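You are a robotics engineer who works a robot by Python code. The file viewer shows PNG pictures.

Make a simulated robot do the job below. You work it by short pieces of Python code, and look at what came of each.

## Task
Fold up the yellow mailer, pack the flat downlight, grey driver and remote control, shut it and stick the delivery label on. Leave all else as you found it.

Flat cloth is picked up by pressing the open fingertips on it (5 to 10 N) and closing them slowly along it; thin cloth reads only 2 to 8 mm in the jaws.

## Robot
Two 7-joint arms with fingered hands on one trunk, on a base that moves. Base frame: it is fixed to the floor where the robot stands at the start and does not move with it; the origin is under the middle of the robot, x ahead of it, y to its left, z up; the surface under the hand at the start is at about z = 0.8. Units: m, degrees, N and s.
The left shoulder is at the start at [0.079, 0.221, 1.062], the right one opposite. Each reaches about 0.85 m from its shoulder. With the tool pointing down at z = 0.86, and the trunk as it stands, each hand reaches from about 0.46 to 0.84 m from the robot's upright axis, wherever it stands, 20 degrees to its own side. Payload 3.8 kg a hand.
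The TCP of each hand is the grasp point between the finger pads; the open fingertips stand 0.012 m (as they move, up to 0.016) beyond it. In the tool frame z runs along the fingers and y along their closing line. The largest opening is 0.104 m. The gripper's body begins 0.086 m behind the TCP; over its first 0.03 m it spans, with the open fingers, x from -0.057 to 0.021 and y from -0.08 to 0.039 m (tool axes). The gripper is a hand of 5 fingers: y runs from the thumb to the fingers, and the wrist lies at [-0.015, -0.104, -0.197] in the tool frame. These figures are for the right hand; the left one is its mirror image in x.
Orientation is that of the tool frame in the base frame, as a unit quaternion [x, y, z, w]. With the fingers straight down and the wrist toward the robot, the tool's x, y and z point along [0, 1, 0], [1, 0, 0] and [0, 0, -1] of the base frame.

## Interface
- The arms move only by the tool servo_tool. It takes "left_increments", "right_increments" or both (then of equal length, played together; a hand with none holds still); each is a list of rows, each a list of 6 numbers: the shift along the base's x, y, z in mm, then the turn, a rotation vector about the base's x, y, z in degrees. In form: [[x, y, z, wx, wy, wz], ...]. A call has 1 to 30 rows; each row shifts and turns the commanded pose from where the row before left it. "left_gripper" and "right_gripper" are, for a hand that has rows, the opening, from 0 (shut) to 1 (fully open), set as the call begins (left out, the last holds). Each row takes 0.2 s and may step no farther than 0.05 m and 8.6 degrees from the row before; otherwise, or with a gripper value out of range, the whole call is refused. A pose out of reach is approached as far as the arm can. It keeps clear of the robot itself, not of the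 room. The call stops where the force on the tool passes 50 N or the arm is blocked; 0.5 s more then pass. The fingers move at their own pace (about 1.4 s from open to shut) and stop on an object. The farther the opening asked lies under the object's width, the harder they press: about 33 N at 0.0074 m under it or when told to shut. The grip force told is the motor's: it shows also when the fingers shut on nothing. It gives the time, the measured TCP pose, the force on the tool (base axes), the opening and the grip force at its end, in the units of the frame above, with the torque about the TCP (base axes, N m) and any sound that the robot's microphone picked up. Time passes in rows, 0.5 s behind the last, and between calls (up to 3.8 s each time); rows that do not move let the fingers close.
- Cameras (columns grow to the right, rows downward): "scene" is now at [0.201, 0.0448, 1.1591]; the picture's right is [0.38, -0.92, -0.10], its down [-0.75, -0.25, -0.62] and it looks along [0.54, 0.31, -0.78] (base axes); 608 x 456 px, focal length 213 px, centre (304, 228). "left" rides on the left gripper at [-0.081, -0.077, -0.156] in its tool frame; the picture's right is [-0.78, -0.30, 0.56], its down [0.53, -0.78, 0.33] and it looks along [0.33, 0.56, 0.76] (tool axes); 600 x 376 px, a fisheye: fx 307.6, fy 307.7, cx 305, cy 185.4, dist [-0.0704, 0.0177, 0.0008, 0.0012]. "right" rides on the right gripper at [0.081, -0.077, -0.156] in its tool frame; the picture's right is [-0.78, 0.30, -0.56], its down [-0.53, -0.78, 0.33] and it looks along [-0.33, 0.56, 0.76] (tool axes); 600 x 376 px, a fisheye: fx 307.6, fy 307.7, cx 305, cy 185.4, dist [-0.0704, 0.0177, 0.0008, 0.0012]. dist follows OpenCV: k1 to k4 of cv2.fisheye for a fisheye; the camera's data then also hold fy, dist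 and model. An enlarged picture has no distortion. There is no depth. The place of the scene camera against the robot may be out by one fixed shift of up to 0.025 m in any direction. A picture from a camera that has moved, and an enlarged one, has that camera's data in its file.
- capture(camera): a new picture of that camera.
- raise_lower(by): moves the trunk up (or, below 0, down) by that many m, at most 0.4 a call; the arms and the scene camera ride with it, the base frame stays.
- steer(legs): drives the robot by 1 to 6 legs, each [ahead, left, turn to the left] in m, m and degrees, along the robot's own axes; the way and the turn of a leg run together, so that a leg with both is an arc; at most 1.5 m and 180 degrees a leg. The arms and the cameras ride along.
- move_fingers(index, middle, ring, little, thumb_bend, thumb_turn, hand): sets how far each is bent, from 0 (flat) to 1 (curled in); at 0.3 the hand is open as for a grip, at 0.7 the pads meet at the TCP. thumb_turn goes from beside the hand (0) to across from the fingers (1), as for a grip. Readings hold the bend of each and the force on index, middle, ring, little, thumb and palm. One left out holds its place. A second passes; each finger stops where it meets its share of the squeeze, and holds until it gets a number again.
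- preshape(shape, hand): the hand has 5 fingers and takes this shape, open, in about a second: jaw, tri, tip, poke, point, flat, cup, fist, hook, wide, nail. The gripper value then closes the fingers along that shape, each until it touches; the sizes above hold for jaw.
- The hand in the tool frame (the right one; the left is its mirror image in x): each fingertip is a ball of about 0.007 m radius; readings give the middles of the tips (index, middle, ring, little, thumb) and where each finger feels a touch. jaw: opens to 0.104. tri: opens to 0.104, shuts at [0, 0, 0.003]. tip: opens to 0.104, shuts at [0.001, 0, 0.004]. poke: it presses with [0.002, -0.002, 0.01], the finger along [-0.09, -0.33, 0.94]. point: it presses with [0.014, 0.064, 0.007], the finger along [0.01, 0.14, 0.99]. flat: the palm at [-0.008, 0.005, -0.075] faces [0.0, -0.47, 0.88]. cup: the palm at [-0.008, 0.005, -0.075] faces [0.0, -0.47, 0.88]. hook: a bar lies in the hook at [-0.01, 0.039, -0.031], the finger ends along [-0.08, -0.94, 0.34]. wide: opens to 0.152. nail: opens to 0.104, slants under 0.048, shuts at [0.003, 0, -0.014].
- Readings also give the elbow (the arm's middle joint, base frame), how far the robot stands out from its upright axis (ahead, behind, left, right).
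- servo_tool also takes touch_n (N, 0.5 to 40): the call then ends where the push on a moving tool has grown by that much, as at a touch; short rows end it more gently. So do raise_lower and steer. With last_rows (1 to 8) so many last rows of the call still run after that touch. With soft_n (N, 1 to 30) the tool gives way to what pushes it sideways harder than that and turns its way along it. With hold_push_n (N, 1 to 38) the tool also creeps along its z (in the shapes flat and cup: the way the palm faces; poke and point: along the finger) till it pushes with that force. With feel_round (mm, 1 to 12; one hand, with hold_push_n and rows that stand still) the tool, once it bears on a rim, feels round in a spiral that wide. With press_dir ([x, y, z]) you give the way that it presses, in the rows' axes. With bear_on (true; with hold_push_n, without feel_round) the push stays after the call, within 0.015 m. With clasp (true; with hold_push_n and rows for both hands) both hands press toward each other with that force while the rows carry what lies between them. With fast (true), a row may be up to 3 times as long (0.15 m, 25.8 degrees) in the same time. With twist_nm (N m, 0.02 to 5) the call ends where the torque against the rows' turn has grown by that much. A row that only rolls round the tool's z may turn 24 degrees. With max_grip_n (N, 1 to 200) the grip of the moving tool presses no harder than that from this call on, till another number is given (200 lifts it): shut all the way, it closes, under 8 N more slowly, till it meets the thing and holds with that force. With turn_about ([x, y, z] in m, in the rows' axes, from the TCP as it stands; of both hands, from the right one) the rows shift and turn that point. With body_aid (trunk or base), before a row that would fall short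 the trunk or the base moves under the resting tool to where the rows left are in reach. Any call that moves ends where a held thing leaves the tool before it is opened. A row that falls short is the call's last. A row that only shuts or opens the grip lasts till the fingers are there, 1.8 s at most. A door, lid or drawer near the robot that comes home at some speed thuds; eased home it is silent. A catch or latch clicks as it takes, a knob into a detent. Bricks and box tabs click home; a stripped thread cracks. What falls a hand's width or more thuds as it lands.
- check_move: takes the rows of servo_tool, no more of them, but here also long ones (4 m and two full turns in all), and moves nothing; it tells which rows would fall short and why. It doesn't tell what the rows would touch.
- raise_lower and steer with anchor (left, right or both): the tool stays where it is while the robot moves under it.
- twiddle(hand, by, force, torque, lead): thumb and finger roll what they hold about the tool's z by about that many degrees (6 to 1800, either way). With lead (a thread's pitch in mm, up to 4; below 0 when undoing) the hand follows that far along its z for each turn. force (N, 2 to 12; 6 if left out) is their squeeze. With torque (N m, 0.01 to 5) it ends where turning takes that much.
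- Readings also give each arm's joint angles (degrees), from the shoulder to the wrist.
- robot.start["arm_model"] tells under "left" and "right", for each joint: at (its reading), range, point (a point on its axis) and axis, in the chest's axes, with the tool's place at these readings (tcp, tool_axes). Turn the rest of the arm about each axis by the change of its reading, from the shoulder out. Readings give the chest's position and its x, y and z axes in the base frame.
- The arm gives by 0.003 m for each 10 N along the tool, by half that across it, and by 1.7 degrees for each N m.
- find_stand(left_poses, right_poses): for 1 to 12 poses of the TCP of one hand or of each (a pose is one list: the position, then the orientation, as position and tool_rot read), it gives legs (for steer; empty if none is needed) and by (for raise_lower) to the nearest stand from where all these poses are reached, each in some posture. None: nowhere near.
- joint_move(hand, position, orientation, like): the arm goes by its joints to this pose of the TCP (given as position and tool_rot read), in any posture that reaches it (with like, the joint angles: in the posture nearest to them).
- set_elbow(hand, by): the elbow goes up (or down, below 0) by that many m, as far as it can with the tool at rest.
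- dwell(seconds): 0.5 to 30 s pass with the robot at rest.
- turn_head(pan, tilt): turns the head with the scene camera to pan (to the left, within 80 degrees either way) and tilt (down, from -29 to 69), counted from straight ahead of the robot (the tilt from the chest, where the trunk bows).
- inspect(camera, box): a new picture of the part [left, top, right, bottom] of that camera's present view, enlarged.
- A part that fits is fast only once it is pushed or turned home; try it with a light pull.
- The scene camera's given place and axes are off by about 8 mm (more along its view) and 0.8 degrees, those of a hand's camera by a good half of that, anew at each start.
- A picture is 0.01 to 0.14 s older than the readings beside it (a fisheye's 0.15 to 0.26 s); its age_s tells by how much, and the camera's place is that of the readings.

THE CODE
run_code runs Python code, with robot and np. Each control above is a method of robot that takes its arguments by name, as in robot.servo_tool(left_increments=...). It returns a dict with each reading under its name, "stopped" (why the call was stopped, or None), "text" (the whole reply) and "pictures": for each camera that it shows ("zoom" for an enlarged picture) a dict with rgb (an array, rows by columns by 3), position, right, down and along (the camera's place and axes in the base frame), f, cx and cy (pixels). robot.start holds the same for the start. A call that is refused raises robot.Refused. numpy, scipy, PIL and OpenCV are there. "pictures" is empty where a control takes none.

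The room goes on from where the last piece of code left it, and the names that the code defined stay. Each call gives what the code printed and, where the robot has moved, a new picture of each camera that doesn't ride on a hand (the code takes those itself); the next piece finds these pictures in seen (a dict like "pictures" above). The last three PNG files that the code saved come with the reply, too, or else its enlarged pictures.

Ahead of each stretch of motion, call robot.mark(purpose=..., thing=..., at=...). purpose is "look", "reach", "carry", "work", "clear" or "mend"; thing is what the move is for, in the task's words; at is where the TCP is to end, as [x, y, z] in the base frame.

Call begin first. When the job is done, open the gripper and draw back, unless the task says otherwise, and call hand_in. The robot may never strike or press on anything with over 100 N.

Request:
begin()

```text
The code runs in /workdir/runs/start0.
t: 0.0
left_position: [0.3359, 0.4005, 1.0956]
left_tool_rot: [0.708, 0.707, 0.0, 0.0]
left_force: [-0.1, 0.7, 0.7]
left_ft_torque: [-0.02, 0.02, -0.02]
left_width: 0.1039
left_finger_force: 0.1
left_shape: jaw
left_bend: [0.3, 0.3, 0.3, 0.3, 0.3, 0.97]
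left_finger forces: [0.0, 0.1, 0.0, 0.0, 0.1, 0.0]
left_fingertips: [[-0.0064, 0.0579, 0.0031], [0.011, 0.0583, 0.0041], [0.0278, 0.0596, 0.0007], [0.043, 0.0567, -0.0187], [-0.0004, -0.0594, 0.002]]
left_joint angles: [5.1, 75.7, 68.7, 125.4, 94.5, -113.5, 23.9]
left_elbow: [0.0806, 0.5136, 1.0153]
right_position: [0.3597, 0.0661, 1.0363]
right_tool_rot: [0.707, 0.707, 0.0, 0.0]
right_force: [0.8, -0.4, 0.2]
right_ft_torque: [0.01, -0.04, 0.01]
right_width: 0.1034
right_finger_force: 0.1
right_shape: jaw
right_bend: [0.3, 0.3, 0.3, 0.3, 0.3, 0.97]
right_finger forces: [0.0, 0.1, 0.0, 0.0, 0.0, 0.0]
right_fingertips: [[0.0057, 0.0587, 0.0026], [-0.0108, 0.0599, 0.004], [-0.0279, 0.0599, 0.0002], [-0.0428, 0.0568, -0.019], [-0.0005, -0.0593, 0.0022]]
right_joint angles: [118.9, 11.1, -68.4, 119.3, -102.0, 114.8, -78.5]
right_elbow: [0.36, -0.2498, 1.147]
trunk travel left (down, up): [-0.15, 0.306]
robot x, y, heading: [0.0003, 0.0036, -0.0]
stands out: [0.435, 0.316, 0.576, 0.321]
chest position: [0.0398, 0.0006, 1.0708]
chest axes: [[0.97, 0.0, -0.243], [0.0, 1.0, -0.0001], [0.243, 0.0001, 0.97]]
head pan, tilt: [23.1, 38.8]
at 0 s; pictures: scene
```

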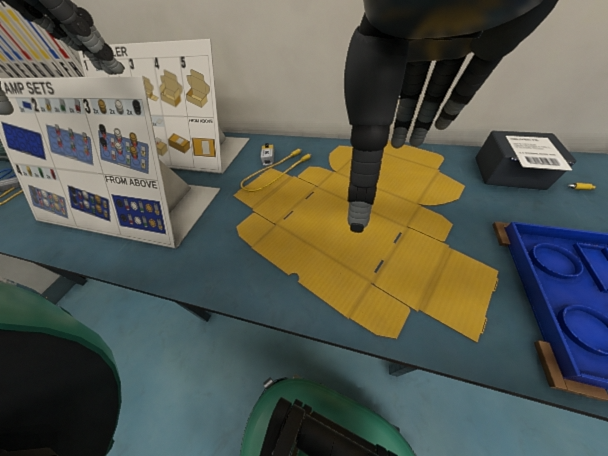

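```python
import numpy as np, cv2, json
from PIL import Image
print(robot.start.keys())
for k,v in robot.start['pictures'].items():
    print(k,{a:(b if a!='rgb' else b.shape) for a,b in v.items()})
print(robot.start['arm_model'])
r=robot.inspect(camera='scene',box=[80,30,240,180])
print(r['text'])
print(r['pictures'].keys())
Image.fromarray(r['pictures']['zoom']['rgb']).save('z1.png')
for c in ['left','right']:
    r=robot.capture(camera=c)
    print(r['text'])
    Image.fromarray(r['pictures'][c]['rgb']).save(c+'.png')
```

```text
dict_keys(['stopped', 'text', 't', 'left_position', 'left_tool_rot', 'left_force', 'left_ft_torque', 'left_width', 'left_finger_force', 'left_shape', 'left_bend', 'left_finger forces', 'left_fingertips', 'left_joint angles', 'left_elbow', 'right_position', 'right_tool_rot', 'right_force', 'right_ft_torque', 'right_width', 'right_finger_force', 'right_shape', 'right_bend', 'right_finger forces', 'right_fingertips', 'right_joint angles', 'right_elbow', 'trunk travel left (down, up)', 'robot x, y, heading', 'stands out', 'chest position', 'chest axes', 'head pan, tilt', 'pictures', 'arm_model'])
scene {'position': array([0.201 , 0.0448, 1.1591]), 'right': array([ 0.3813, -0.9195, -0.0954]), 'down': array([-0.7485, -0.2465, -0.6156]), 'along': array([ 0.5425,  0.3061, -0.7823]), 'f': 213.4, 'cx': 304.0, 'cy': 228.0, 'age_s': 0.021, 'rgb': (456, 608, 3)}
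right {'position': array([0.2809, 0.1454, 1.193 ]), 'right': array([ 0.2949, -0.7755,  0.5583]), 'down': array([-0.7769, -0.5348, -0.3323]), 'along': array([ 0.5562, -0.3357, -0.7602]), 'f': 307.6, 'cx': 305.0, 'cy': 185.4, 'fy': 307.7, 'dist': array([-0.0704,  0.0177,  0.0008,  0.0012]), 'model': 'fisheye', 'age_s': 0.2, 'rgb': (376, 600, 3)}
left {'position': array([0.2596, 0.32  , 1.2516]), 'right': array([-0.2981, -0.7756, -0.5564]), 'down': array([-0.7755,  0.5366, -0.3325]), 'along': array([ 0.5565,  0.3324, -0.7614]), 'f': 307.6, 'cx': 305.0, 'cy': 185.4, 'fy': 307.7, 'dist': array([-0.0704,  0.0177,  0.0008,  0.0012]), 'model': 'fisheye', 'age_s': 0.233, 'rgb': (376, 600, 3)}
{'left': {'at': [5.11, 75.65, 68.71, 125.37, 94.53, -113.49, 23.95], 'range': [[-66.0, 170.0], [-23.0, 147.0], [-147.0, 147.0], [2.0, 144.0], [-164.0, 164.0], [-115.0, 115.0], [-172.0, 172.0]], 'point': [[0.0397, 0.1519, 0.0002], [0.0397, 0.221, 0.0002], [0.0416, 0.3058, -0.0214], [0.0544, 0.5107, -0.0443], [0.0825, 0.4989, 0.0604], [0.1308, 0.4158, 0.2617], [0.1735, 0.4158, 0.2271]], 'axis': [[0.0, -1.0, -0.0001], [0.996, 0.0, 0.0892], [-0.0221, -0.9688, 0.2467], [0.9594, -0.0899, -0.2672], [-0.2164, 0.3726, -0.9024], [-0.2559, -0.9136, -0.3159], [-0.7778, 0.0005, 0.6285]], 'slides': [False, False, False, False, False, False, False], 'tcp': [0.28, 0.4007, 0.0957], 'tool_axes': [[0.0009, 1.0, 0.0002], [0.97, -0.0009, 0.243], [0.243, 0.0, -0.97]]}, 'right': {'at': [118.87, 11.07, -68.41, 119.34, -102.0, 114.81, -78.53], 'range': [[-66.0, 170.0], [-23.0, 147.0], [-147.0, 147.0], [2.0, 144.0], [-164.0, 164.0], [-115.0, 115.0], [-172.0, 172.0]], 'point': [[0.0397, -0.1522, 0.0002], [0.0397, -0.2212, 0.0002], [0.115, -0.2381, 0.0417], [0.29, -0.2503, 0.1507], [0.2657, -0.1487, 0.1818], [0.1676, 0.0497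, 0.2094], [0.2104, 0.0497, 0.1749]], 'axis': [[0.0, -1.0, -0.0001], [0.4831, 0.0001, -0.8756], [0.8593, -0.1921, 0.4741], [-0.5111, -0.3612, 0.78], [-0.4398, 0.8895, 0.1238], [-0.6162, -0.1986, -0.7622], [0.7776, 0.0001, -0.6287]], 'slides': [False, False, False, False, False, False, False], 'tcp': [0.3168, 0.0647, 0.0434], 'tool_axes': [[0.0001, 1.0, 0.0003], [0.9701, -0.0002, 0.2427], [0.2427, 0.0003, -0.9701]]}}
3.04 times; it has an f, cx and cy of its own
dict_keys(['zoom'])
taken
taken
at 0 s; pictures: z1.png, left.png, right.png
```

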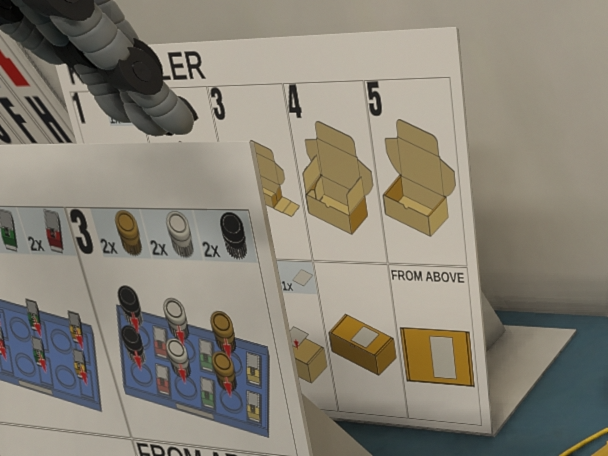

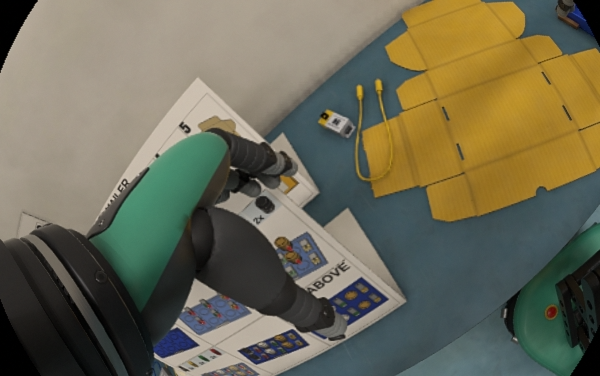

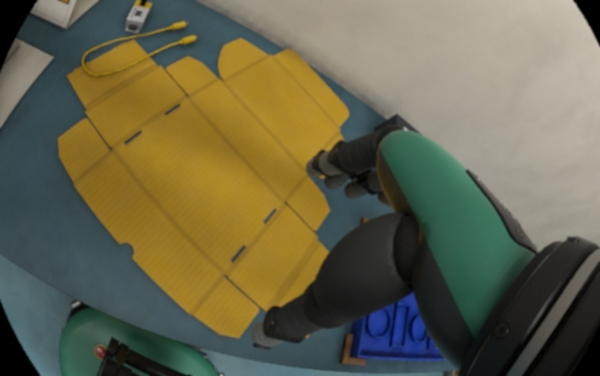

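```python
def save(p,name): Image.fromarray(p['rgb']).save(name)
def zoom(cam,box,name):
    r=robot.inspect(camera=cam,box=box); p=r['pictures']['zoom']; save(p,name); return p
za=zoom('scene',[220,120,380,240],'za.png')
zb=zoom('scene',[220,130,520,355],'zb.png')
zc=zoom('scene',[460,110,608,221],'zc.png')
```

```text
at 0 s; pictures: za.png, zb.png, zc.png
```

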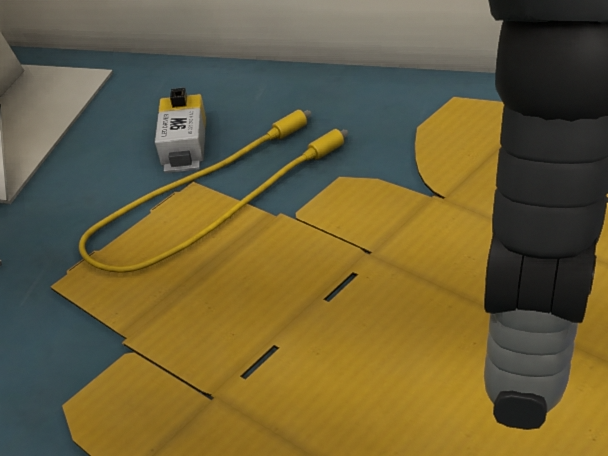

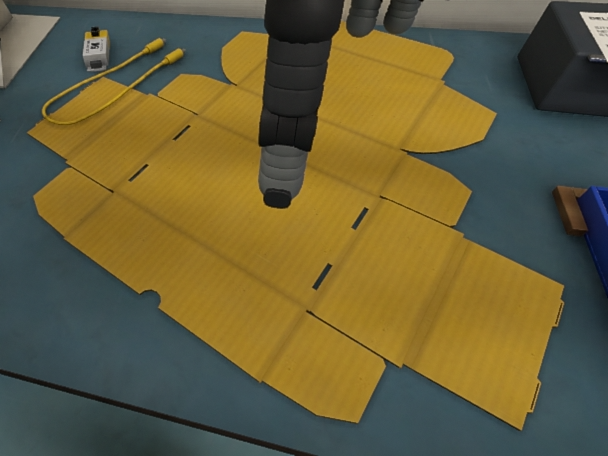

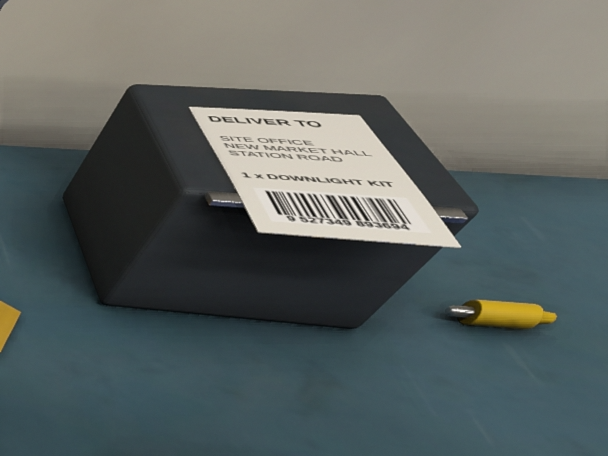

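```python
robot.mark(purpose='look',thing='flat downlight, grey driver and remote control',at=[0.36,0.066,1.036])
r=robot.turn_head(pan=-35,tilt=35)
print(r['text'])
```

```text
t: 1.2
left_position: [0.3358, 0.4005, 1.0956]
left_tool_rot: [0.707, 0.707, 0.0, 0.0]
left_force: [-0.2, 0.3, -0.1]
left_ft_torque: [0.0, 0.02, -0.03]
left_width: 0.1039
left_finger_force: 0.1
left_shape: jaw
left_bend: [0.3, 0.3, 0.3, 0.3, 0.3, 0.97]
left_finger forces: [0.1, 0.0, 0.0, 0.1, 0.0, 0.1]
left_fingertips: [[-0.0064, 0.0579, 0.0031], [0.011, 0.0583, 0.0041], [0.0278, 0.0596, 0.0007], [0.043, 0.0567, -0.0187], [-0.0004, -0.0594, 0.002]]
left_joint angles: [5.1, 75.7, 68.7, 125.4, 94.5, -113.5, 23.9]
left_elbow: [0.0806, 0.5136, 1.0153]
right_position: [0.3596, 0.0661, 1.0363]
right_tool_rot: [0.707, 0.707, 0.0, 0.0]
right_force: [-0.3, 0.4, 1.3]
right_ft_torque: [0.02, 0.02, -0.02]
right_width: 0.1034
right_finger_force: 0.0
right_shape: jaw
right_bend: [0.3, 0.3, 0.3, 0.3, 0.3, 0.97]
right_finger forces: [0.0, 0.1, 0.1, 0.1, 0.1, 0.1]
right_fingertips: [[0.0057, 0.0587, 0.0026], [-0.0108, 0.0599, 0.004], [-0.0279, 0.0599, 0.0002], [-0.0428, 0.0568, -0.019], [-0.0005, -0.0593, 0.0022]]
right_joint angles: [118.9, 11.1, -68.4, 119.3, -102.0, 114.8, -78.5]
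right_elbow: [0.36, -0.2498, 1.147]
trunk travel left (down, up): [-0.15, 0.306]
robot x, y, heading: [0.0003, 0.0036, -0.0]
stands out: [0.435, 0.316, 0.576, 0.321]
chest position: [0.0398, 0.0006, 1.0708]
chest axes: [[0.97, 0.0, -0.2429], [0.0, 1.0, -0.0001], [0.2429, 0.0001, 0.97]]
head pan, tilt: [9.4, 37.9]
cut short: leg 1
at 1 s; pictures: scene
```

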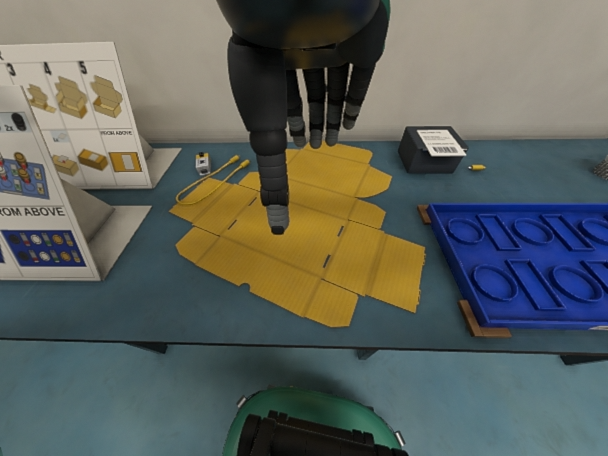

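```python
S1=seen['scene']; print({a:b for a,b in S1.items() if a!='rgb'})
zd=zoom('scene',[0,35,200,195],'zd.png')
ze=zoom('scene',[400,110,608,350],'ze.png')
zf=zoom('scene',[160,130,440,340],'zf.png')
```

```text
{'position': array([0.2097, 0.0189, 1.1588]), 'right': array([ 0.1586, -0.9866, -0.0396]), 'down': array([-0.7792, -0.1004, -0.6187]), 'along': array([ 0.6064,  0.129 , -0.7846]), 'f': 213.4, 'cx': 304.0, 'cy': 228.0, 'age_s': 0.047}
at 1 s; pictures: zd.png, ze.png, zf.png
```

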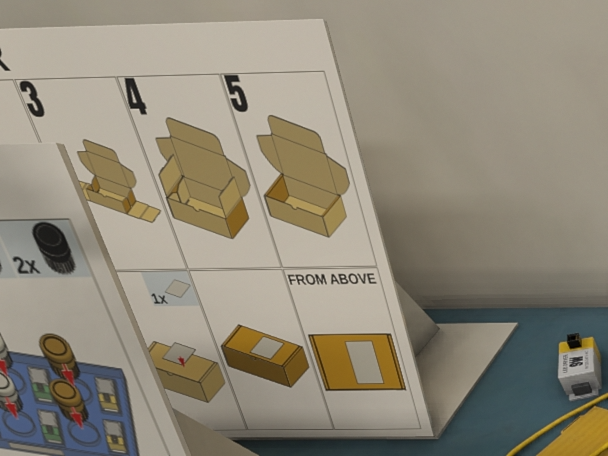

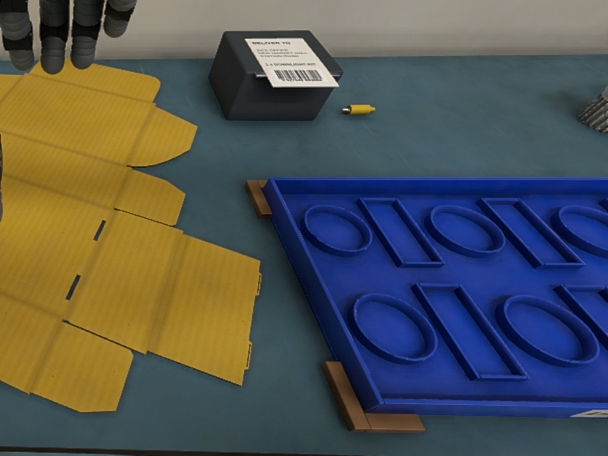

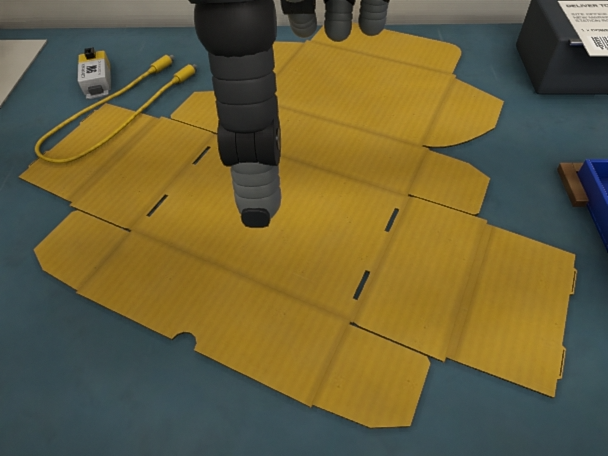

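```python
robot.mark(purpose='look',thing='flat downlight, grey driver and remote control',at=[0.36,0.066,1.036])
r=robot.turn_head(pan=65,tilt=25)
print(r['head pan, tilt'], r['stopped'], r['text'][-100:])
```

```text
[33.0, 32.5] None -0.2429], [0.0, 1.0, -0.0001], [0.2429, 0.0001, 0.97]]
head pan, tilt: [33.0, 32.5]
cut short: leg 1
at 2 s; pictures: scene
```

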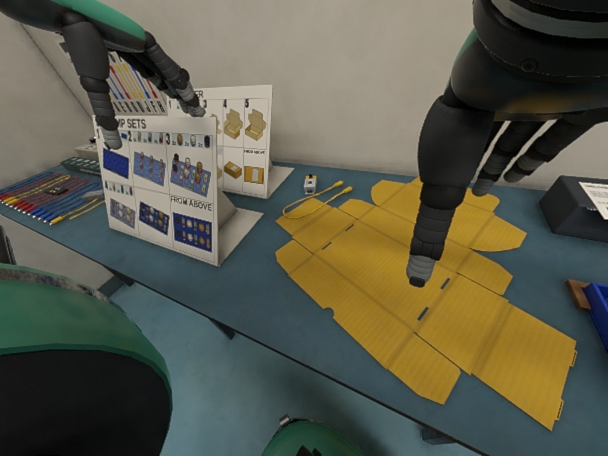

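```python
from scipy.spatial.transform import Rotation as Rot
np.set_printoptions(precision=4,suppress=True,linewidth=160)
def ray(p,u,v):
    if p.get('model')=='fisheye':
        K=np.array([[p['f'],0,p['cx']],[0,p['fy'],p['cy']],[0,0,1.]])
        x,y=cv2.fisheye.undistortPoints(np.array([[[u,v]]],float),K,np.array(p['dist'],float))[0,0]
    else:
        x=(u-p['cx'])/p['f']; y=(v-p['cy'])/p['f']
    d=x*np.array(p['right'])+y*np.array(p['down'])+np.array(p['along'])
    return np.array(p['position'],float),d/np.linalg.norm(d)
def onz(p,u,v,z=0.8):
    o,d=ray(p,u,v); return o+d*(z-o[2])/d[2]
def proj(p,P):
    P=np.atleast_2d(P)-np.array(p['position'])
    c=np.stack([P@np.array(p['right']),P@np.array(p['down']),P@np.array(p['along'])],1)
    if p.get('model')=='fisheye':
        rr=np.hypot(c[:,0],c[:,1])+1e-12; th=np.arctan2(rr,c[:,2]); k=p['dist']
        td=th*(1+k[0]*th**2+k[1]*th**4+k[2]*th**6+k[3]*th**8)
        return np.stack([p['f']*td*c[:,0]/rr+p['cx'],p['fy']*td*c[:,1]/rr+p['cy']],1)
    return np.stack([p['f']*c[:,0]/c[:,2]+p['cx'],p['f']*c[:,1]/c[:,2]+p['cy']],1)
def tri(*obs):
    A=np.zeros((3,3));b=np.zeros(3);L=[]
    for p,u,v in obs:
        o,d=ray(p,u,v);M=np.eye(3)-np.outer(d,d);A+=M;b+=M@o;L.append((o,M))
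    X=np.linalg.solve(A,b)
    return X,[round(float(np.linalg.norm(M@(X-o))),4) for o,M in L]
def ortho(p,x0,x1,y0,y1,z=0.8,res=0.001,grid=0.05,name=None):
    xs=np.arange(x1,x0,-res); ys=np.arange(y1,y0,-res)
    X,Y=np.meshgrid(xs,ys,indexing='ij')
    uv=proj(p,np.stack([X.ravel(),Y.ravel(),np.full(X.size,z)],1)).astype(np.float32)
    im=cv2.remap(p['rgb'],uv[:,0].reshape(X.shape),uv[:,1].reshape(X.shape),cv2.INTER_CUBIC)
    im=np.ascontiguousarray(im)
    if grid:
        for gx in np.arange(np.ceil(x0/grid)*grid,x1,grid):
            r_=int(round((x1-gx)/res)); cv2.line(im,(0,r_),(8,r_),(255,0,0),1); cv2.putText(im,'%.2f'%gx,(10,r_+4),0,0.35,(255,255,255),1)
            for gy in np.arange(np.ceil(y0/grid)*grid,y1,grid):
                c_=int(round((y1-gy)/res)); cv2.drawMarker(im,(c_,r_),(255,0,0),cv2.MARKER_CROSS,5,1)
        for gy in np.arange(np.ceil(y0/grid)*grid,y1,grid):
            c_=int(round((y1-gy)/res)); cv2.putText(im,'%.2f'%gy,(c_-14,10),0,0.35,(255,255,255),1)
    if name: Image.fromarray(im).save(name)
    return im
S2=seen['scene']
L0=robot.start['pictures']['left']; R0=robot.start['pictures']['right']
zl=zoom('left',[310,0,600,230],'zl.png'); zr=zoom('right',[40,0,400,345],'zr.png')
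ortho(zf,0.25,0.8,-0.25,0.45,name='o1.png');
ortho(zl,0.25,0.8,-0.25,0.45,name='o2.png');
ortho(zr,0.25,0.8,-0.25,0.45,name='o3.png');
```

```text
at 2 s; pictures: o1.png, o2.png, o3.png
```

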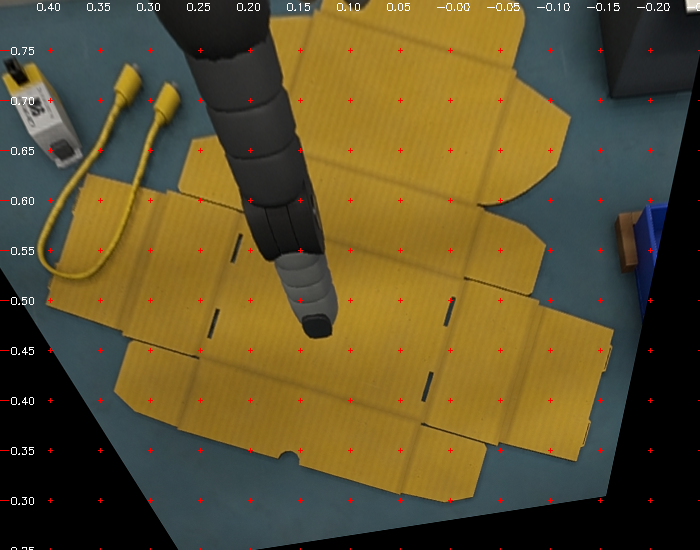

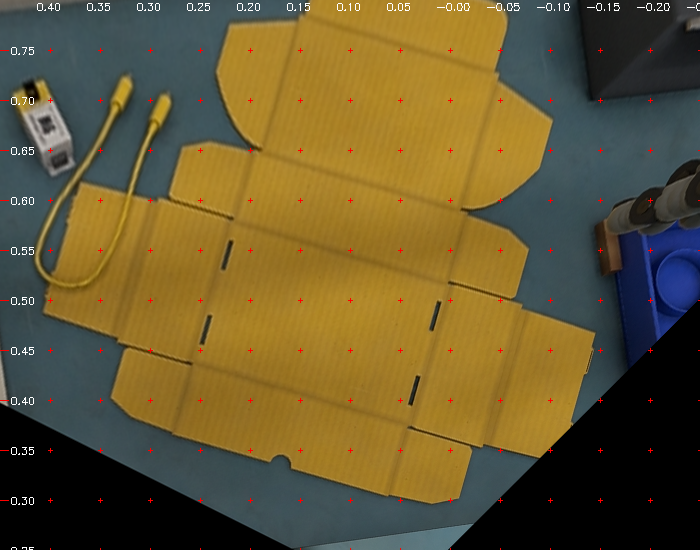

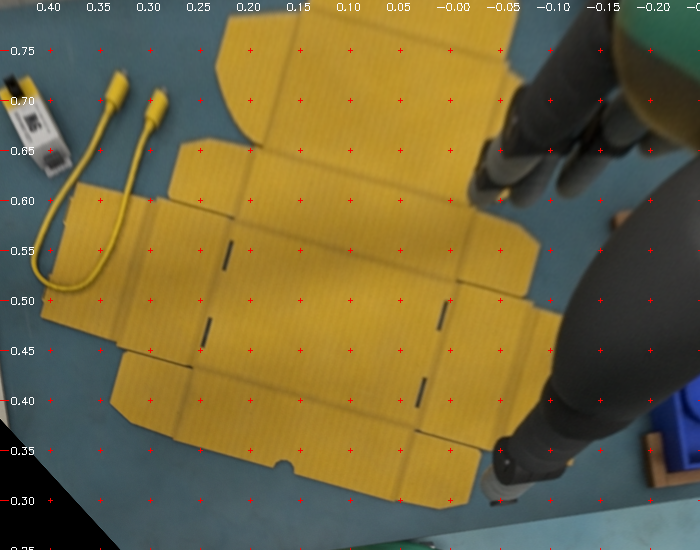

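```python
from scipy.optimize import least_squares
AM=robot.start['arm_model']
def fk(hand,q,chest=None,full=False):
    m=AM[hand]; R=np.eye(3); t=np.zeros(3); pts=[]
    for i in range(7):
        p=np.array(m['point'][i]); a=np.array(m['axis'][i]); a=a/np.linalg.norm(a)
        pts.append(R@p+t)
        Ri=Rot.from_rotvec(a*np.radians(q[i]-m['at'][i])).as_matrix()
        t=t+R@(p-Ri@p); R=R@Ri
    P=R@np.array(m['tcp'])+t; RT=R@np.array(m['tool_axes']).T
    if chest is not None:
        cp,cR=chest; P=cp+cR@P; RT=cR@RT; pts=[cp+cR@p for p in pts]
    return (P,RT,np.array(pts)) if full else (P,RT)
def chest_of(r): return np.array(r['chest position']),np.array(r['chest axes']).T
def ik(hand,P,R,chest,q0,w=0.0005):
    lo,hi=np.array(AM[hand]['range']).T
    def f(q):
        p,r=fk(hand,q,chest)
        return np.r_[(p-P)*100,Rot.from_matrix(r@R.T).as_rotvec()*20,(q-q0)*w]
    s=least_squares(f,np.clip(q0,lo+1,hi-1),bounds=(lo,hi))
    p,r=fk(hand,s.x,chest)
    return s.x,np.linalg.norm(p-P),np.degrees(Rot.from_matrix(r@R.T).magnitude())
ch=chest_of(r)
for h in ['left','right']:
    P,RT,pts=fk(h,r[h+'_joint angles'],ch,True); print(P,r[h+'_position']); print(RT); print(pts)
Rdown=np.array([[0,1,0],[1,0,0],[0,0,-1.]]).T
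print(robot.find_stand(right_poses=[[0.45,-0.2,0.95,0.707,0.707,0,0]])['text'])
print(robot.check_move(right_increments=[[120,-300,-50,0,0,0]])['text'])
```

```text
[0.3347 0.4013 1.0957] [0.3358, 0.4005, 1.0956]
[[ 0.0016  0.9999 -0.0002]
 [ 1.     -0.0015  0.002 ]
 [ 0.002  -0.0002 -0.9999]]
[[0.0784 0.1525 1.0614]
 [0.0784 0.2216 1.0614]
 [0.075  0.3064 1.0401]
 [0.0818 0.5113 1.0149]
 [0.1346 0.4994 1.1096]
 [0.2303 0.416  1.293 ]
 [0.2633 0.4161 1.2491]]
[0.3579 0.0653 1.0364] [0.3596, 0.0661, 1.0363]
[[ 0.0016  0.9999  0.0001]
 [ 1.     -0.0016  0.0012]
 [ 0.0011  0.0001 -0.9999]]
[[ 0.0784 -0.1516  1.0615]
 [ 0.0784 -0.2206  1.0615]
 [ 0.1615 -0.2375  1.0835]
 [ 0.3576 -0.2498  1.1468]
 [ 0.3417 -0.1482  1.1829]
 [ 0.2535  0.0502  1.2336]
 [ 0.2866  0.0502  1.1897]]
legs: []
by: 0.0
right hand would fall short: row 1 (row 1: the arm would meet the robot's body; short by 0.327 m and 0.0 degrees; another posture of the arm reaches the last pose; with body_aid the robot looks for a place from which the rows are in reach)
right fingertips at the last pose, as now bent (base frame): [[0.537, -0.229, 0.984], [0.538, -0.246, 0.983], [0.538, -0.263, 0.987], [0.536, -0.278, 1.006], [0.42, -0.235, 0.985]]
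at 2 s; pictures: scene
```

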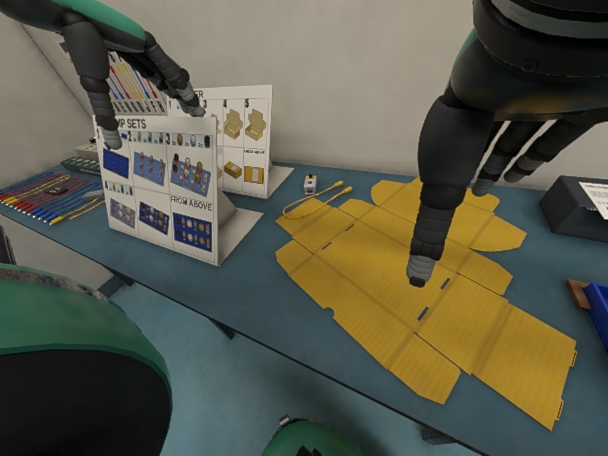

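```python
def ori(yaw=0,pitch=0,roll=0):
    # yaw about z, pitch>0 tips the fingers forward, roll about the hand's forward axis
    return (Rot.from_euler('z',yaw,degrees=True)*Rot.from_euler('x',roll,degrees=True)*Rot.from_euler('y',-pitch,degrees=True)).as_matrix()@Rdown
def quat(R): return Rot.from_matrix(R).as_quat().tolist()
rng=np.random.default_rng(0)
def iks(hand,P,R,chest,n=25):
    lo,hi=np.array(AM[hand]['range']).T; out=[]
    for i in range(n):
        q,e,a=ik(hand,np.array(P),R,chest,lo+(hi-lo)*rng.random(7),w=1e-5)
        if e<0.002 and a<1:
            out.append((np.min(np.minimum(q-lo,hi-q)),q,fk(hand,q,chest,True)[2][3]))
    out.sort(key=lambda t:-t[0]); return out
for P,R in [([0.48,-0.22,0.98],ori(10,20)),([0.5,-0.1,0.85],ori(20,20))]:
    for m,q,e in iks('right',P,R,ch)[:10]: print(round(m),q.round(0),e.round(2))
    print()
for rows in ([[100,0,-30,0,0,0],[20,-280,-20,0,-20,0]],[[60,0,-60,0,-10,0],[60,-280,0,0,-10,0]],[[120,-280,-50,0,-20,0]]):
    print(robot.check_move(right_increments=rows)['text'])
```

```text
1 [ 25. 131.  -3. 143.  58. -27.  82.] [ 0.07 -0.44  1.26]
1 [ 23. 146.  -5. 143.  43. -17. 104.] [ 0.07 -0.39  1.3 ]
1 [ 25. 129.  -2. 143.  59. -29.  79.] [ 0.07 -0.45  1.25]
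1 [ 38.  82.  -7. 143.  58. -66.  50.] [ 0.12 -0.51  1.03]
1 [ 35.  43.   3. 143.  44. -94.  27.] [ 0.18 -0.42  0.87]
1 [ -4.  92.  33. 143.  60. -59.  55.] [ 0.11 -0.51  1.08]
1 [  68.   88.  -38.  143. -121.   61. -127.] [ 0.11 -0.51  1.06]
1 [ 119.   89.  -89.  143. -120.   60. -126.] [ 0.11 -0.51  1.07]
1 [-52.  91.  82. 143.  60. -60.  54.] [ 0.11 -0.51  1.07]
1 [  25.  128.   -2.  143. -121.   30. -101.] [ 0.07 -0.45  1.24]

7 [ 75.  64. -73. 137.  25. -60.  64.] [ 0.22 -0.47  0.99]
7 [ 61.  62. -60. 137.  25. -62.  58.] [ 0.21 -0.47  0.96]
7 [ 61.  61. -59. 137.  25. -62.  58.] [ 0.21 -0.47  0.96]
7 [ 85.  65. -83. 137.  25. -58.  68.] [ 0.22 -0.47  1.01]
7 [ 121.   62. -121.  137.   24.  -52.   85.] [ 0.24 -0.47  1.1 ]
7 [  76.   64.  -75.  137. -155.   59. -115.] [ 0.22 -0.47  1.  ]
7 [-32. 134.  32. 137.  17. -44. 110.] [ 0.25 -0.42  1.19]
7 [-43. 125.  43. 137.  21. -48.  97.] [ 0.25 -0.45  1.14]
7 [-48. 123.  48. 137.  22. -49.  93.] [ 0.24 -0.45  1.13]
5 [ 139.   54. -139.  137. -159.   47.  -81.] [ 0.25 -0.44  1.15]

right hand would fall short: row 2 (row 2: joint 4 at its end (1 is at the shoulder); short by 0.024 m and 2.0 degrees; the last pose is in reach with the trunk moved by -0.05 m; with body_aid the robot looks for a place from which the rows are in reach)
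right fingertips at the last pose, as now bent (base frame): [[0.534, -0.209, 1.004], [0.535, -0.226, 1.003], [0.534, -0.243, 1.007], [0.526, -0.258, 1.024], [0.424, -0.215, 0.965]]
right hand would fall short: row 2 (row 2: joint 4 at its end (1 is at the shoulder); short by 0.085 m and 3.0 degrees; the last pose is in reach with the trunk moved by 0.05 m; with body_aid the robot looks for a place from which the rows are in reach)
right fingertips at the last pose, as now bent (base frame): [[0.534, -0.209, 0.994], [0.535, -0.226, 0.993], [0.534, -0.243, 0.997], [0.526, -0.258, 1.014], [0.424, -0.215, 0.955]]
right hand would fall short: row 1 (row 1: the arm would meet the robot's body; short by 0.308 m and 20.0 degrees; the last pose is in reach with the trunk moved by -0.05 m; with body_aid the robot looks for a place from which the rows are in reach)
right fingertips at the last pose, as now bent (base frame): [[0.534, -0.209, 1.004], [0.535, -0.226, 1.003], [0.534, -0.243, 1.007], [0.526, -0.258, 1.024], [0.424, -0.215, 0.965]]
at 2 s; pictures: scene
```

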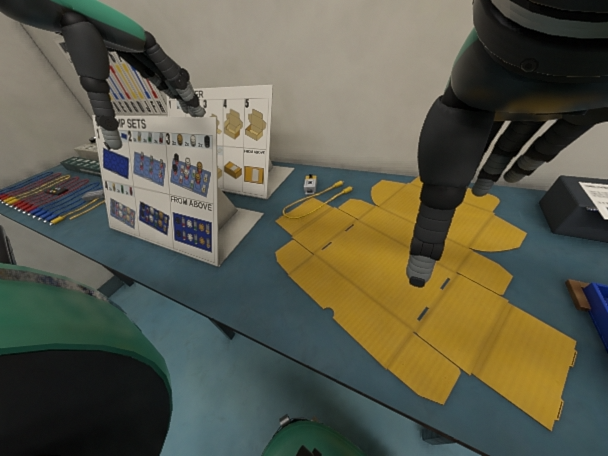

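```python
def show(r,hands=('left','right')):
    print('t',r['t'],'stopped:',r['stopped'])
    for h in hands:
        R=Rot.from_quat(r[h+'_tool_rot']).as_matrix()
        print(h,'pos',np.array(r[h+'_position']),'z',R[:,2].round(2),'y',R[:,1].round(2),'F',r[h+'_force'],'w',r[h+'_width'],'ff',r[h+'_finger forces'],'q',r[h+'_joint angles'])
    known=('t:','left_','right_','trunk travel','robot x','stands out','chest ','head pan')
    for l in r['text'].split('\n'):
        if not l.startswith(known): print('  >',l)
robot.mark(purpose='reach',thing='yellow mailer',at=[0.36,0.066,1.036])
r=robot.raise_lower(by=0.22,anchor='both')
show(r); print(r['chest position'],r['chest axes'],r['trunk travel left (down, up)'],r['stands out'])
```

```text
t 6.3 stopped: None
left pos [0.3344 0.4016 1.0956] z [ 0.  0. -1.] y [1. 0. 0.] F [0.1, 0.0, 0.0] w 0.1039 ff [0.0, 0.1, 0.0, 0.0, 0.0, 0.0] q [-22.2, 44.2, 44.7, 135.8, 58.9, -89.5, 8.5]
right pos [0.3586 0.0641 1.0356] z [-0.  0. -1.] y [ 1.  0. -0.] F [0.9, -0.5, 0.2] w 0.1034 ff [0.0, 0.1, 0.1, 0.0, 0.0, 0.0] q [91.8, 15.1, -101.5, 119.1, -130.7, 90.3, -72.4]
[-0.0231, -0.0008, 1.2973] [[0.9998, 0.0, -0.022], [0.0, 1.0, -0.0001], [0.022, 0.0001, 0.9998]] [-0.37, 0.086] [0.435, 0.316, 0.509, 0.334]
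at 6 s; pictures: scene
```

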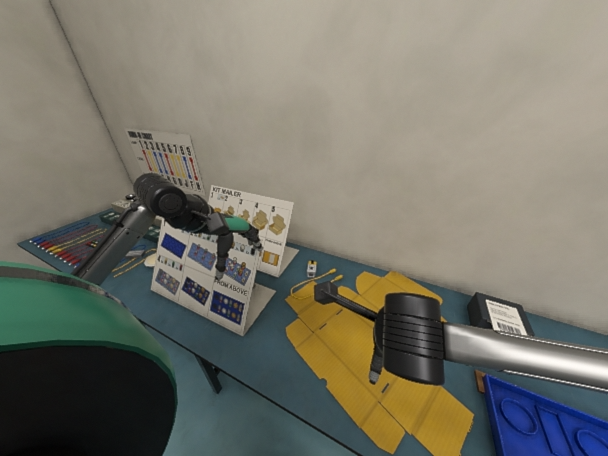

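```python
S3=seen['scene']; print({a:b for a,b in S3.items() if a!='rgb'})
z1=zoom('scene',[10,190,180,320],'z1.png')
z2=zoom('scene',[190,175,310,285],'z2.png')
robot.mark(purpose='look',thing='flat downlight, grey driver and remote control',at=[0.36,0.066,1.036])
r=robot.turn_head(pan=-50,tilt=38)
print(r['head pan, tilt'])
```

```text
{'position': array([0.1094, 0.0652, 1.4317]), 'right': array([ 0.5453, -0.8382, -0.0119]), 'down': array([-0.469 , -0.2933, -0.8331]), 'along': array([ 0.6948,  0.4598, -0.553 ]), 'f': 213.4, 'cx': 304.0, 'cy': 228.0, 'age_s': 0.024}
[-50.1, 38.1]
at 8 s; pictures: scene, z1.png, z2.png
```

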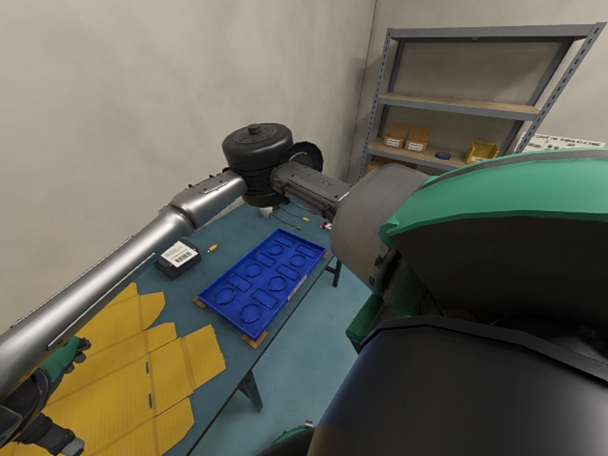

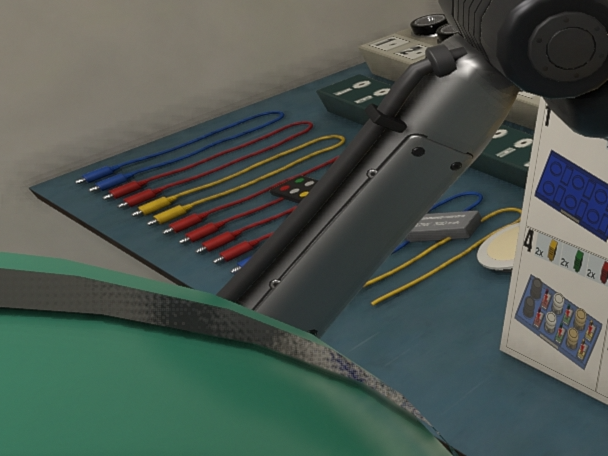

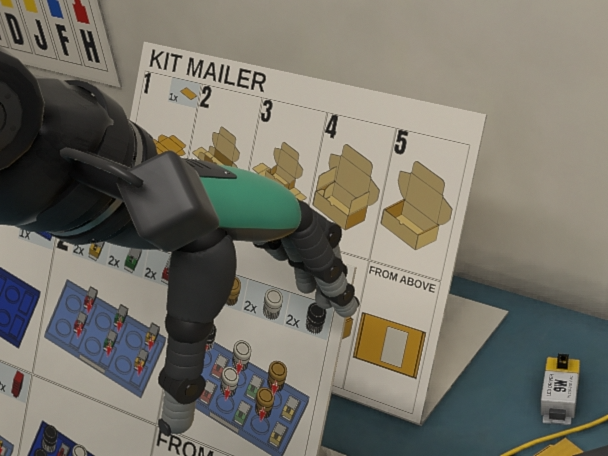

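```python
Lc=robot.capture(camera='left')['pictures']['left']; Rc=robot.capture(camera='right')['pictures']['right']
def zat(cam,p,P,half,name):
    u,v=proj(p,P)[0]; H,W=p['rgb'].shape[:2]
    hw=half; hh=half*H/W
    l=int(np.clip(u-hw,0,W-2*hw)); t=int(np.clip(v-hh,0,H-2*hh))
    return zoom(cam,[l,t,int(l+2*hw),int(t+2*hh)],name)
a1=zat('left',Lc,[0.46,0.33,0.8],50,'a1.png')
a2=zat('left',Lc,[0.62,0.27,0.8],50,'a2.png')
a3=zat('right',Rc,[0.36,0.02,0.8],50,'a3.png')
```

```text
at 8 s; pictures: a1.png, a2.png, a3.png
```

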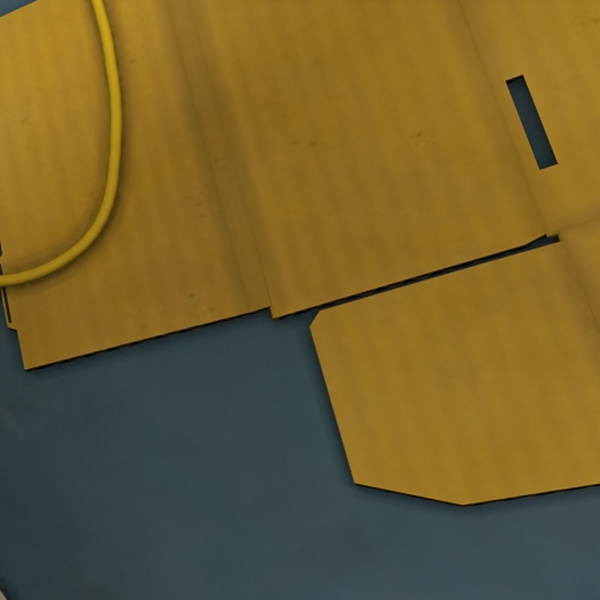

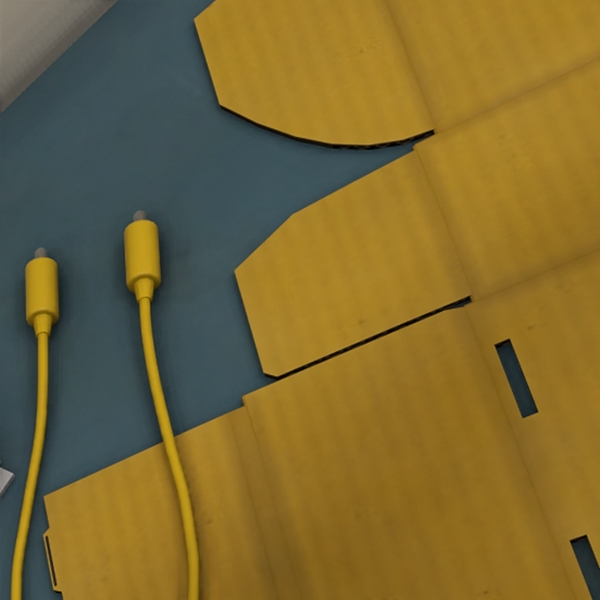

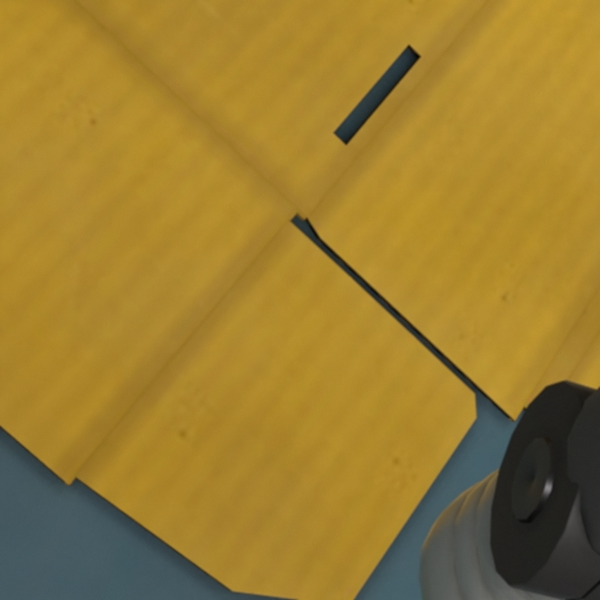

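```python
def mosaic(cam,Pw,tile=100,step=70):
    # Pw: (H,W,3) world points; sample them from enlarged pictures of the camera's present view
    base=robot.capture(camera=cam)['pictures'][cam]
    Hh,Ww=base['rgb'].shape[:2]; sh=Pw.shape[:2]; P=Pw.reshape(-1,3)
    uv=proj(base,P); out=np.zeros((len(P),3),np.uint8)
    ok=(uv[:,0]>0)&(uv[:,0]<Ww)&(uv[:,1]>0)&(uv[:,1]<Hh)
    tw=tile; th=tile if cam!='scene' else int(tile*0.75)
    sx=step; sy=int(step*th/tw)
    ii=(uv[:,0]//sx).astype(int); jj=(uv[:,1]//sy).astype(int); n=0
    for i,j in sorted(set(zip(ii[ok],jj[ok]))):
        m=ok&(ii==i)&(jj==j)
        l=int(np.clip((i+.5)*sx-tw/2,0,Ww-tw)); t=int(np.clip((j+.5)*sy-th/2,0,Hh-th))
        try: z=robot.inspect(camera=cam,box=[l,t,l+tw,t+th])['pictures']['zoom']
        except Exception as e: continue
        w=proj(z,P[m]).astype(np.float32); n+=1
        from scipy.ndimage import map_coordinates
        for c in range(3): out[m,c]=map_coordinates(z['rgb'][...,c],[w[:,1]-.5,w[:,0]-.5],order=1,mode='nearest')
    return out.reshape(sh+(3,))
def gridpts(c,yaw,u0,u1,v0,v1,z,res):
    us=np.arange(u1,u0,-res); vs=np.arange(v1,v0,-res); U,V=np.meshgrid(us,vs,indexing='ij')
    a=np.radians(yaw)
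    return np.stack([c[0]+U*np.cos(a)-V*np.sin(a),c[1]+U*np.sin(a)+V*np.cos(a),np.full(U.shape,z)],-1)
def annot(im,u0,u1,v0,v1,res,grid=0.05):
    im=np.ascontiguousarray(im.copy())
    for gu in np.arange(np.ceil(u0/grid)*grid,u1,grid):
        r_=int(round((u1-gu)/res)); cv2.putText(im,'%.2f'%gu,(2,r_+4),0,0.4,(255,255,255),1)
        for gv in np.arange(np.ceil(v0/grid)*grid,v1,grid):
            cv2.drawMarker(im,(int(round((v1-gv)/res)),r_),(255,0,0),cv2.MARKER_CROSS,7,1)
    for gv in np.arange(np.ceil(v0/grid)*grid,v1,grid):
        cv2.putText(im,'%.2f'%gv,(int(round((v1-gv)/res))-14,12),0,0.4,(255,255,255),1)
    return im
import time; t0=time.time()
G=gridpts([0.477,0.128],-16,-0.2,0.4,-0.31,0.33,0.802,0.0005)
ML=mosaic('left',G); MR=mosaic('right',G)
print(time.time()-t0)
Image.fromarray(annot(ML,-0.2,0.4,-0.31,0.33,0.0005)).save('ml.png')
Image.fromarray(annot(MR,-0.2,0.4,-0.31,0.33,0.0005)).save('mr.png')
```

```text
57.81074142456055
at 8 s; pictures: ml.png, mr.png
```

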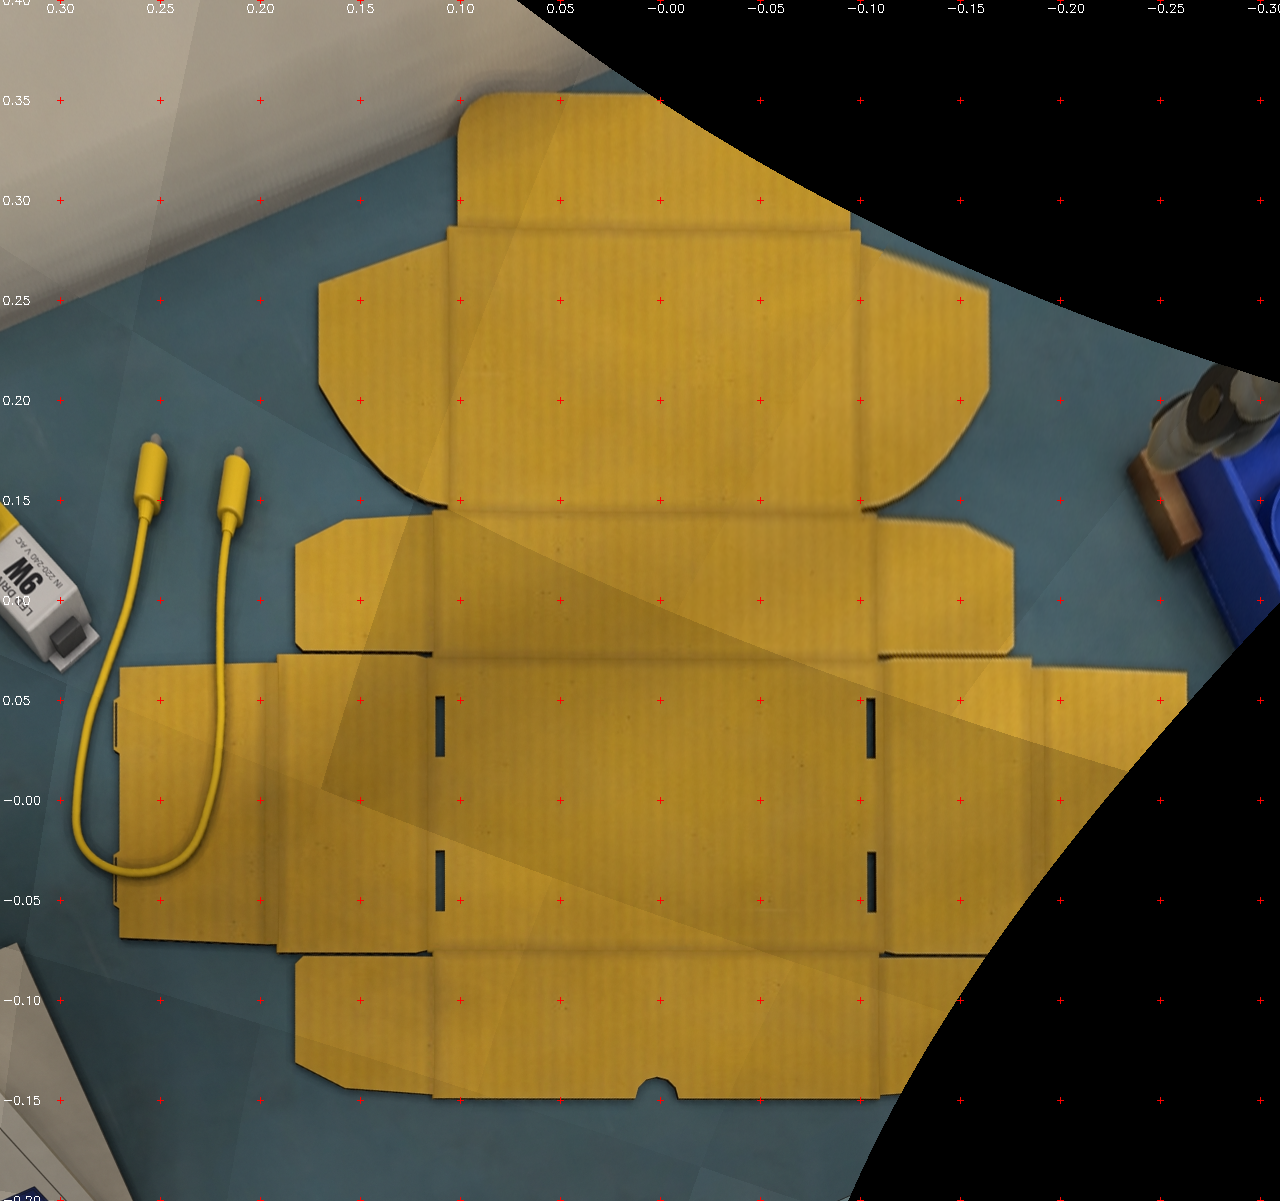

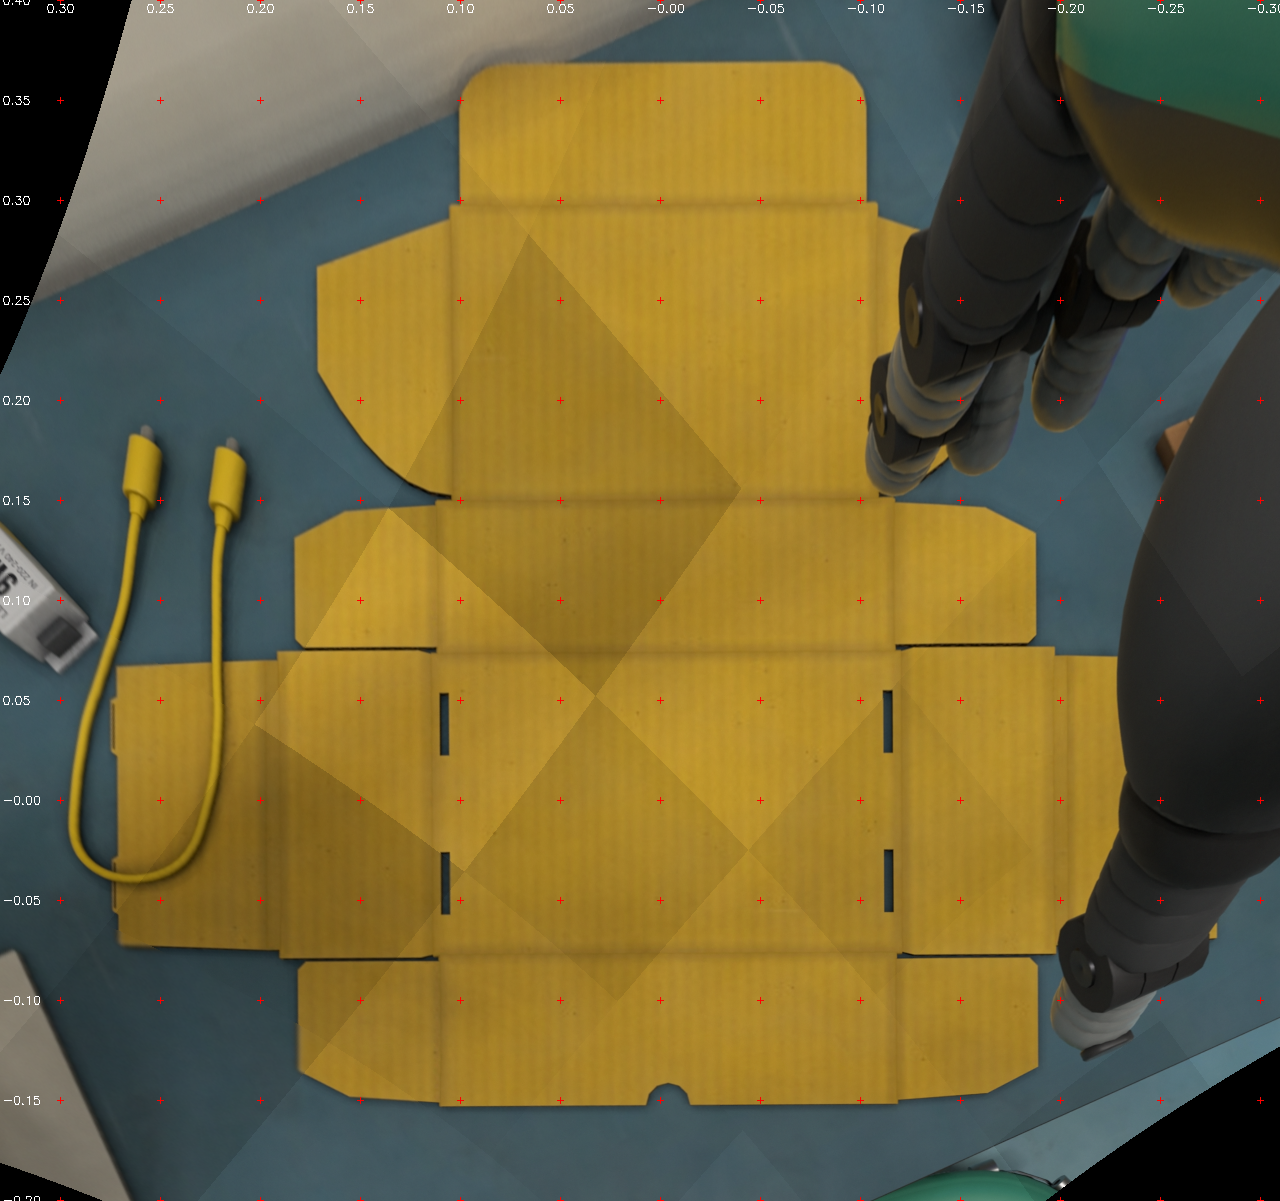

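```python
def tips(r,h):
    R=Rot.from_quat(r[h+'_tool_rot']).as_matrix(); return np.array(r[h+'_position'])+np.array(r[h+'_fingertips'])@R.T
T=tips(r,'left')
a1=zat('left',Lc,T[0],50,'a1.png')
a2=zat('left',Lc,T[4],50,'a2.png')
ortho(S1,0.15,0.95,-0.7,0.8,res=0.0015,grid=0.1,name='o1.png');
for p,pts in [(S1,[(10,339),(300,346),(600,353)]),(robot.start['pictures']['scene'],[(20,259),(300,334),(600,417)])]:
    print([onz(p,*q).round(3) for q in pts])
```

```text
[array([0.204, 0.509, 0.8  ]), array([0.265, 0.048, 0.8  ]), array([ 0.32 , -0.369,  0.8  ])]
[array([0.165, 0.765, 0.8  ]), array([0.255, 0.111, 0.8  ]), array([ 0.301, -0.247,  0.8  ])]
at 8 s; pictures: a1.png, a2.png, o1.png
```

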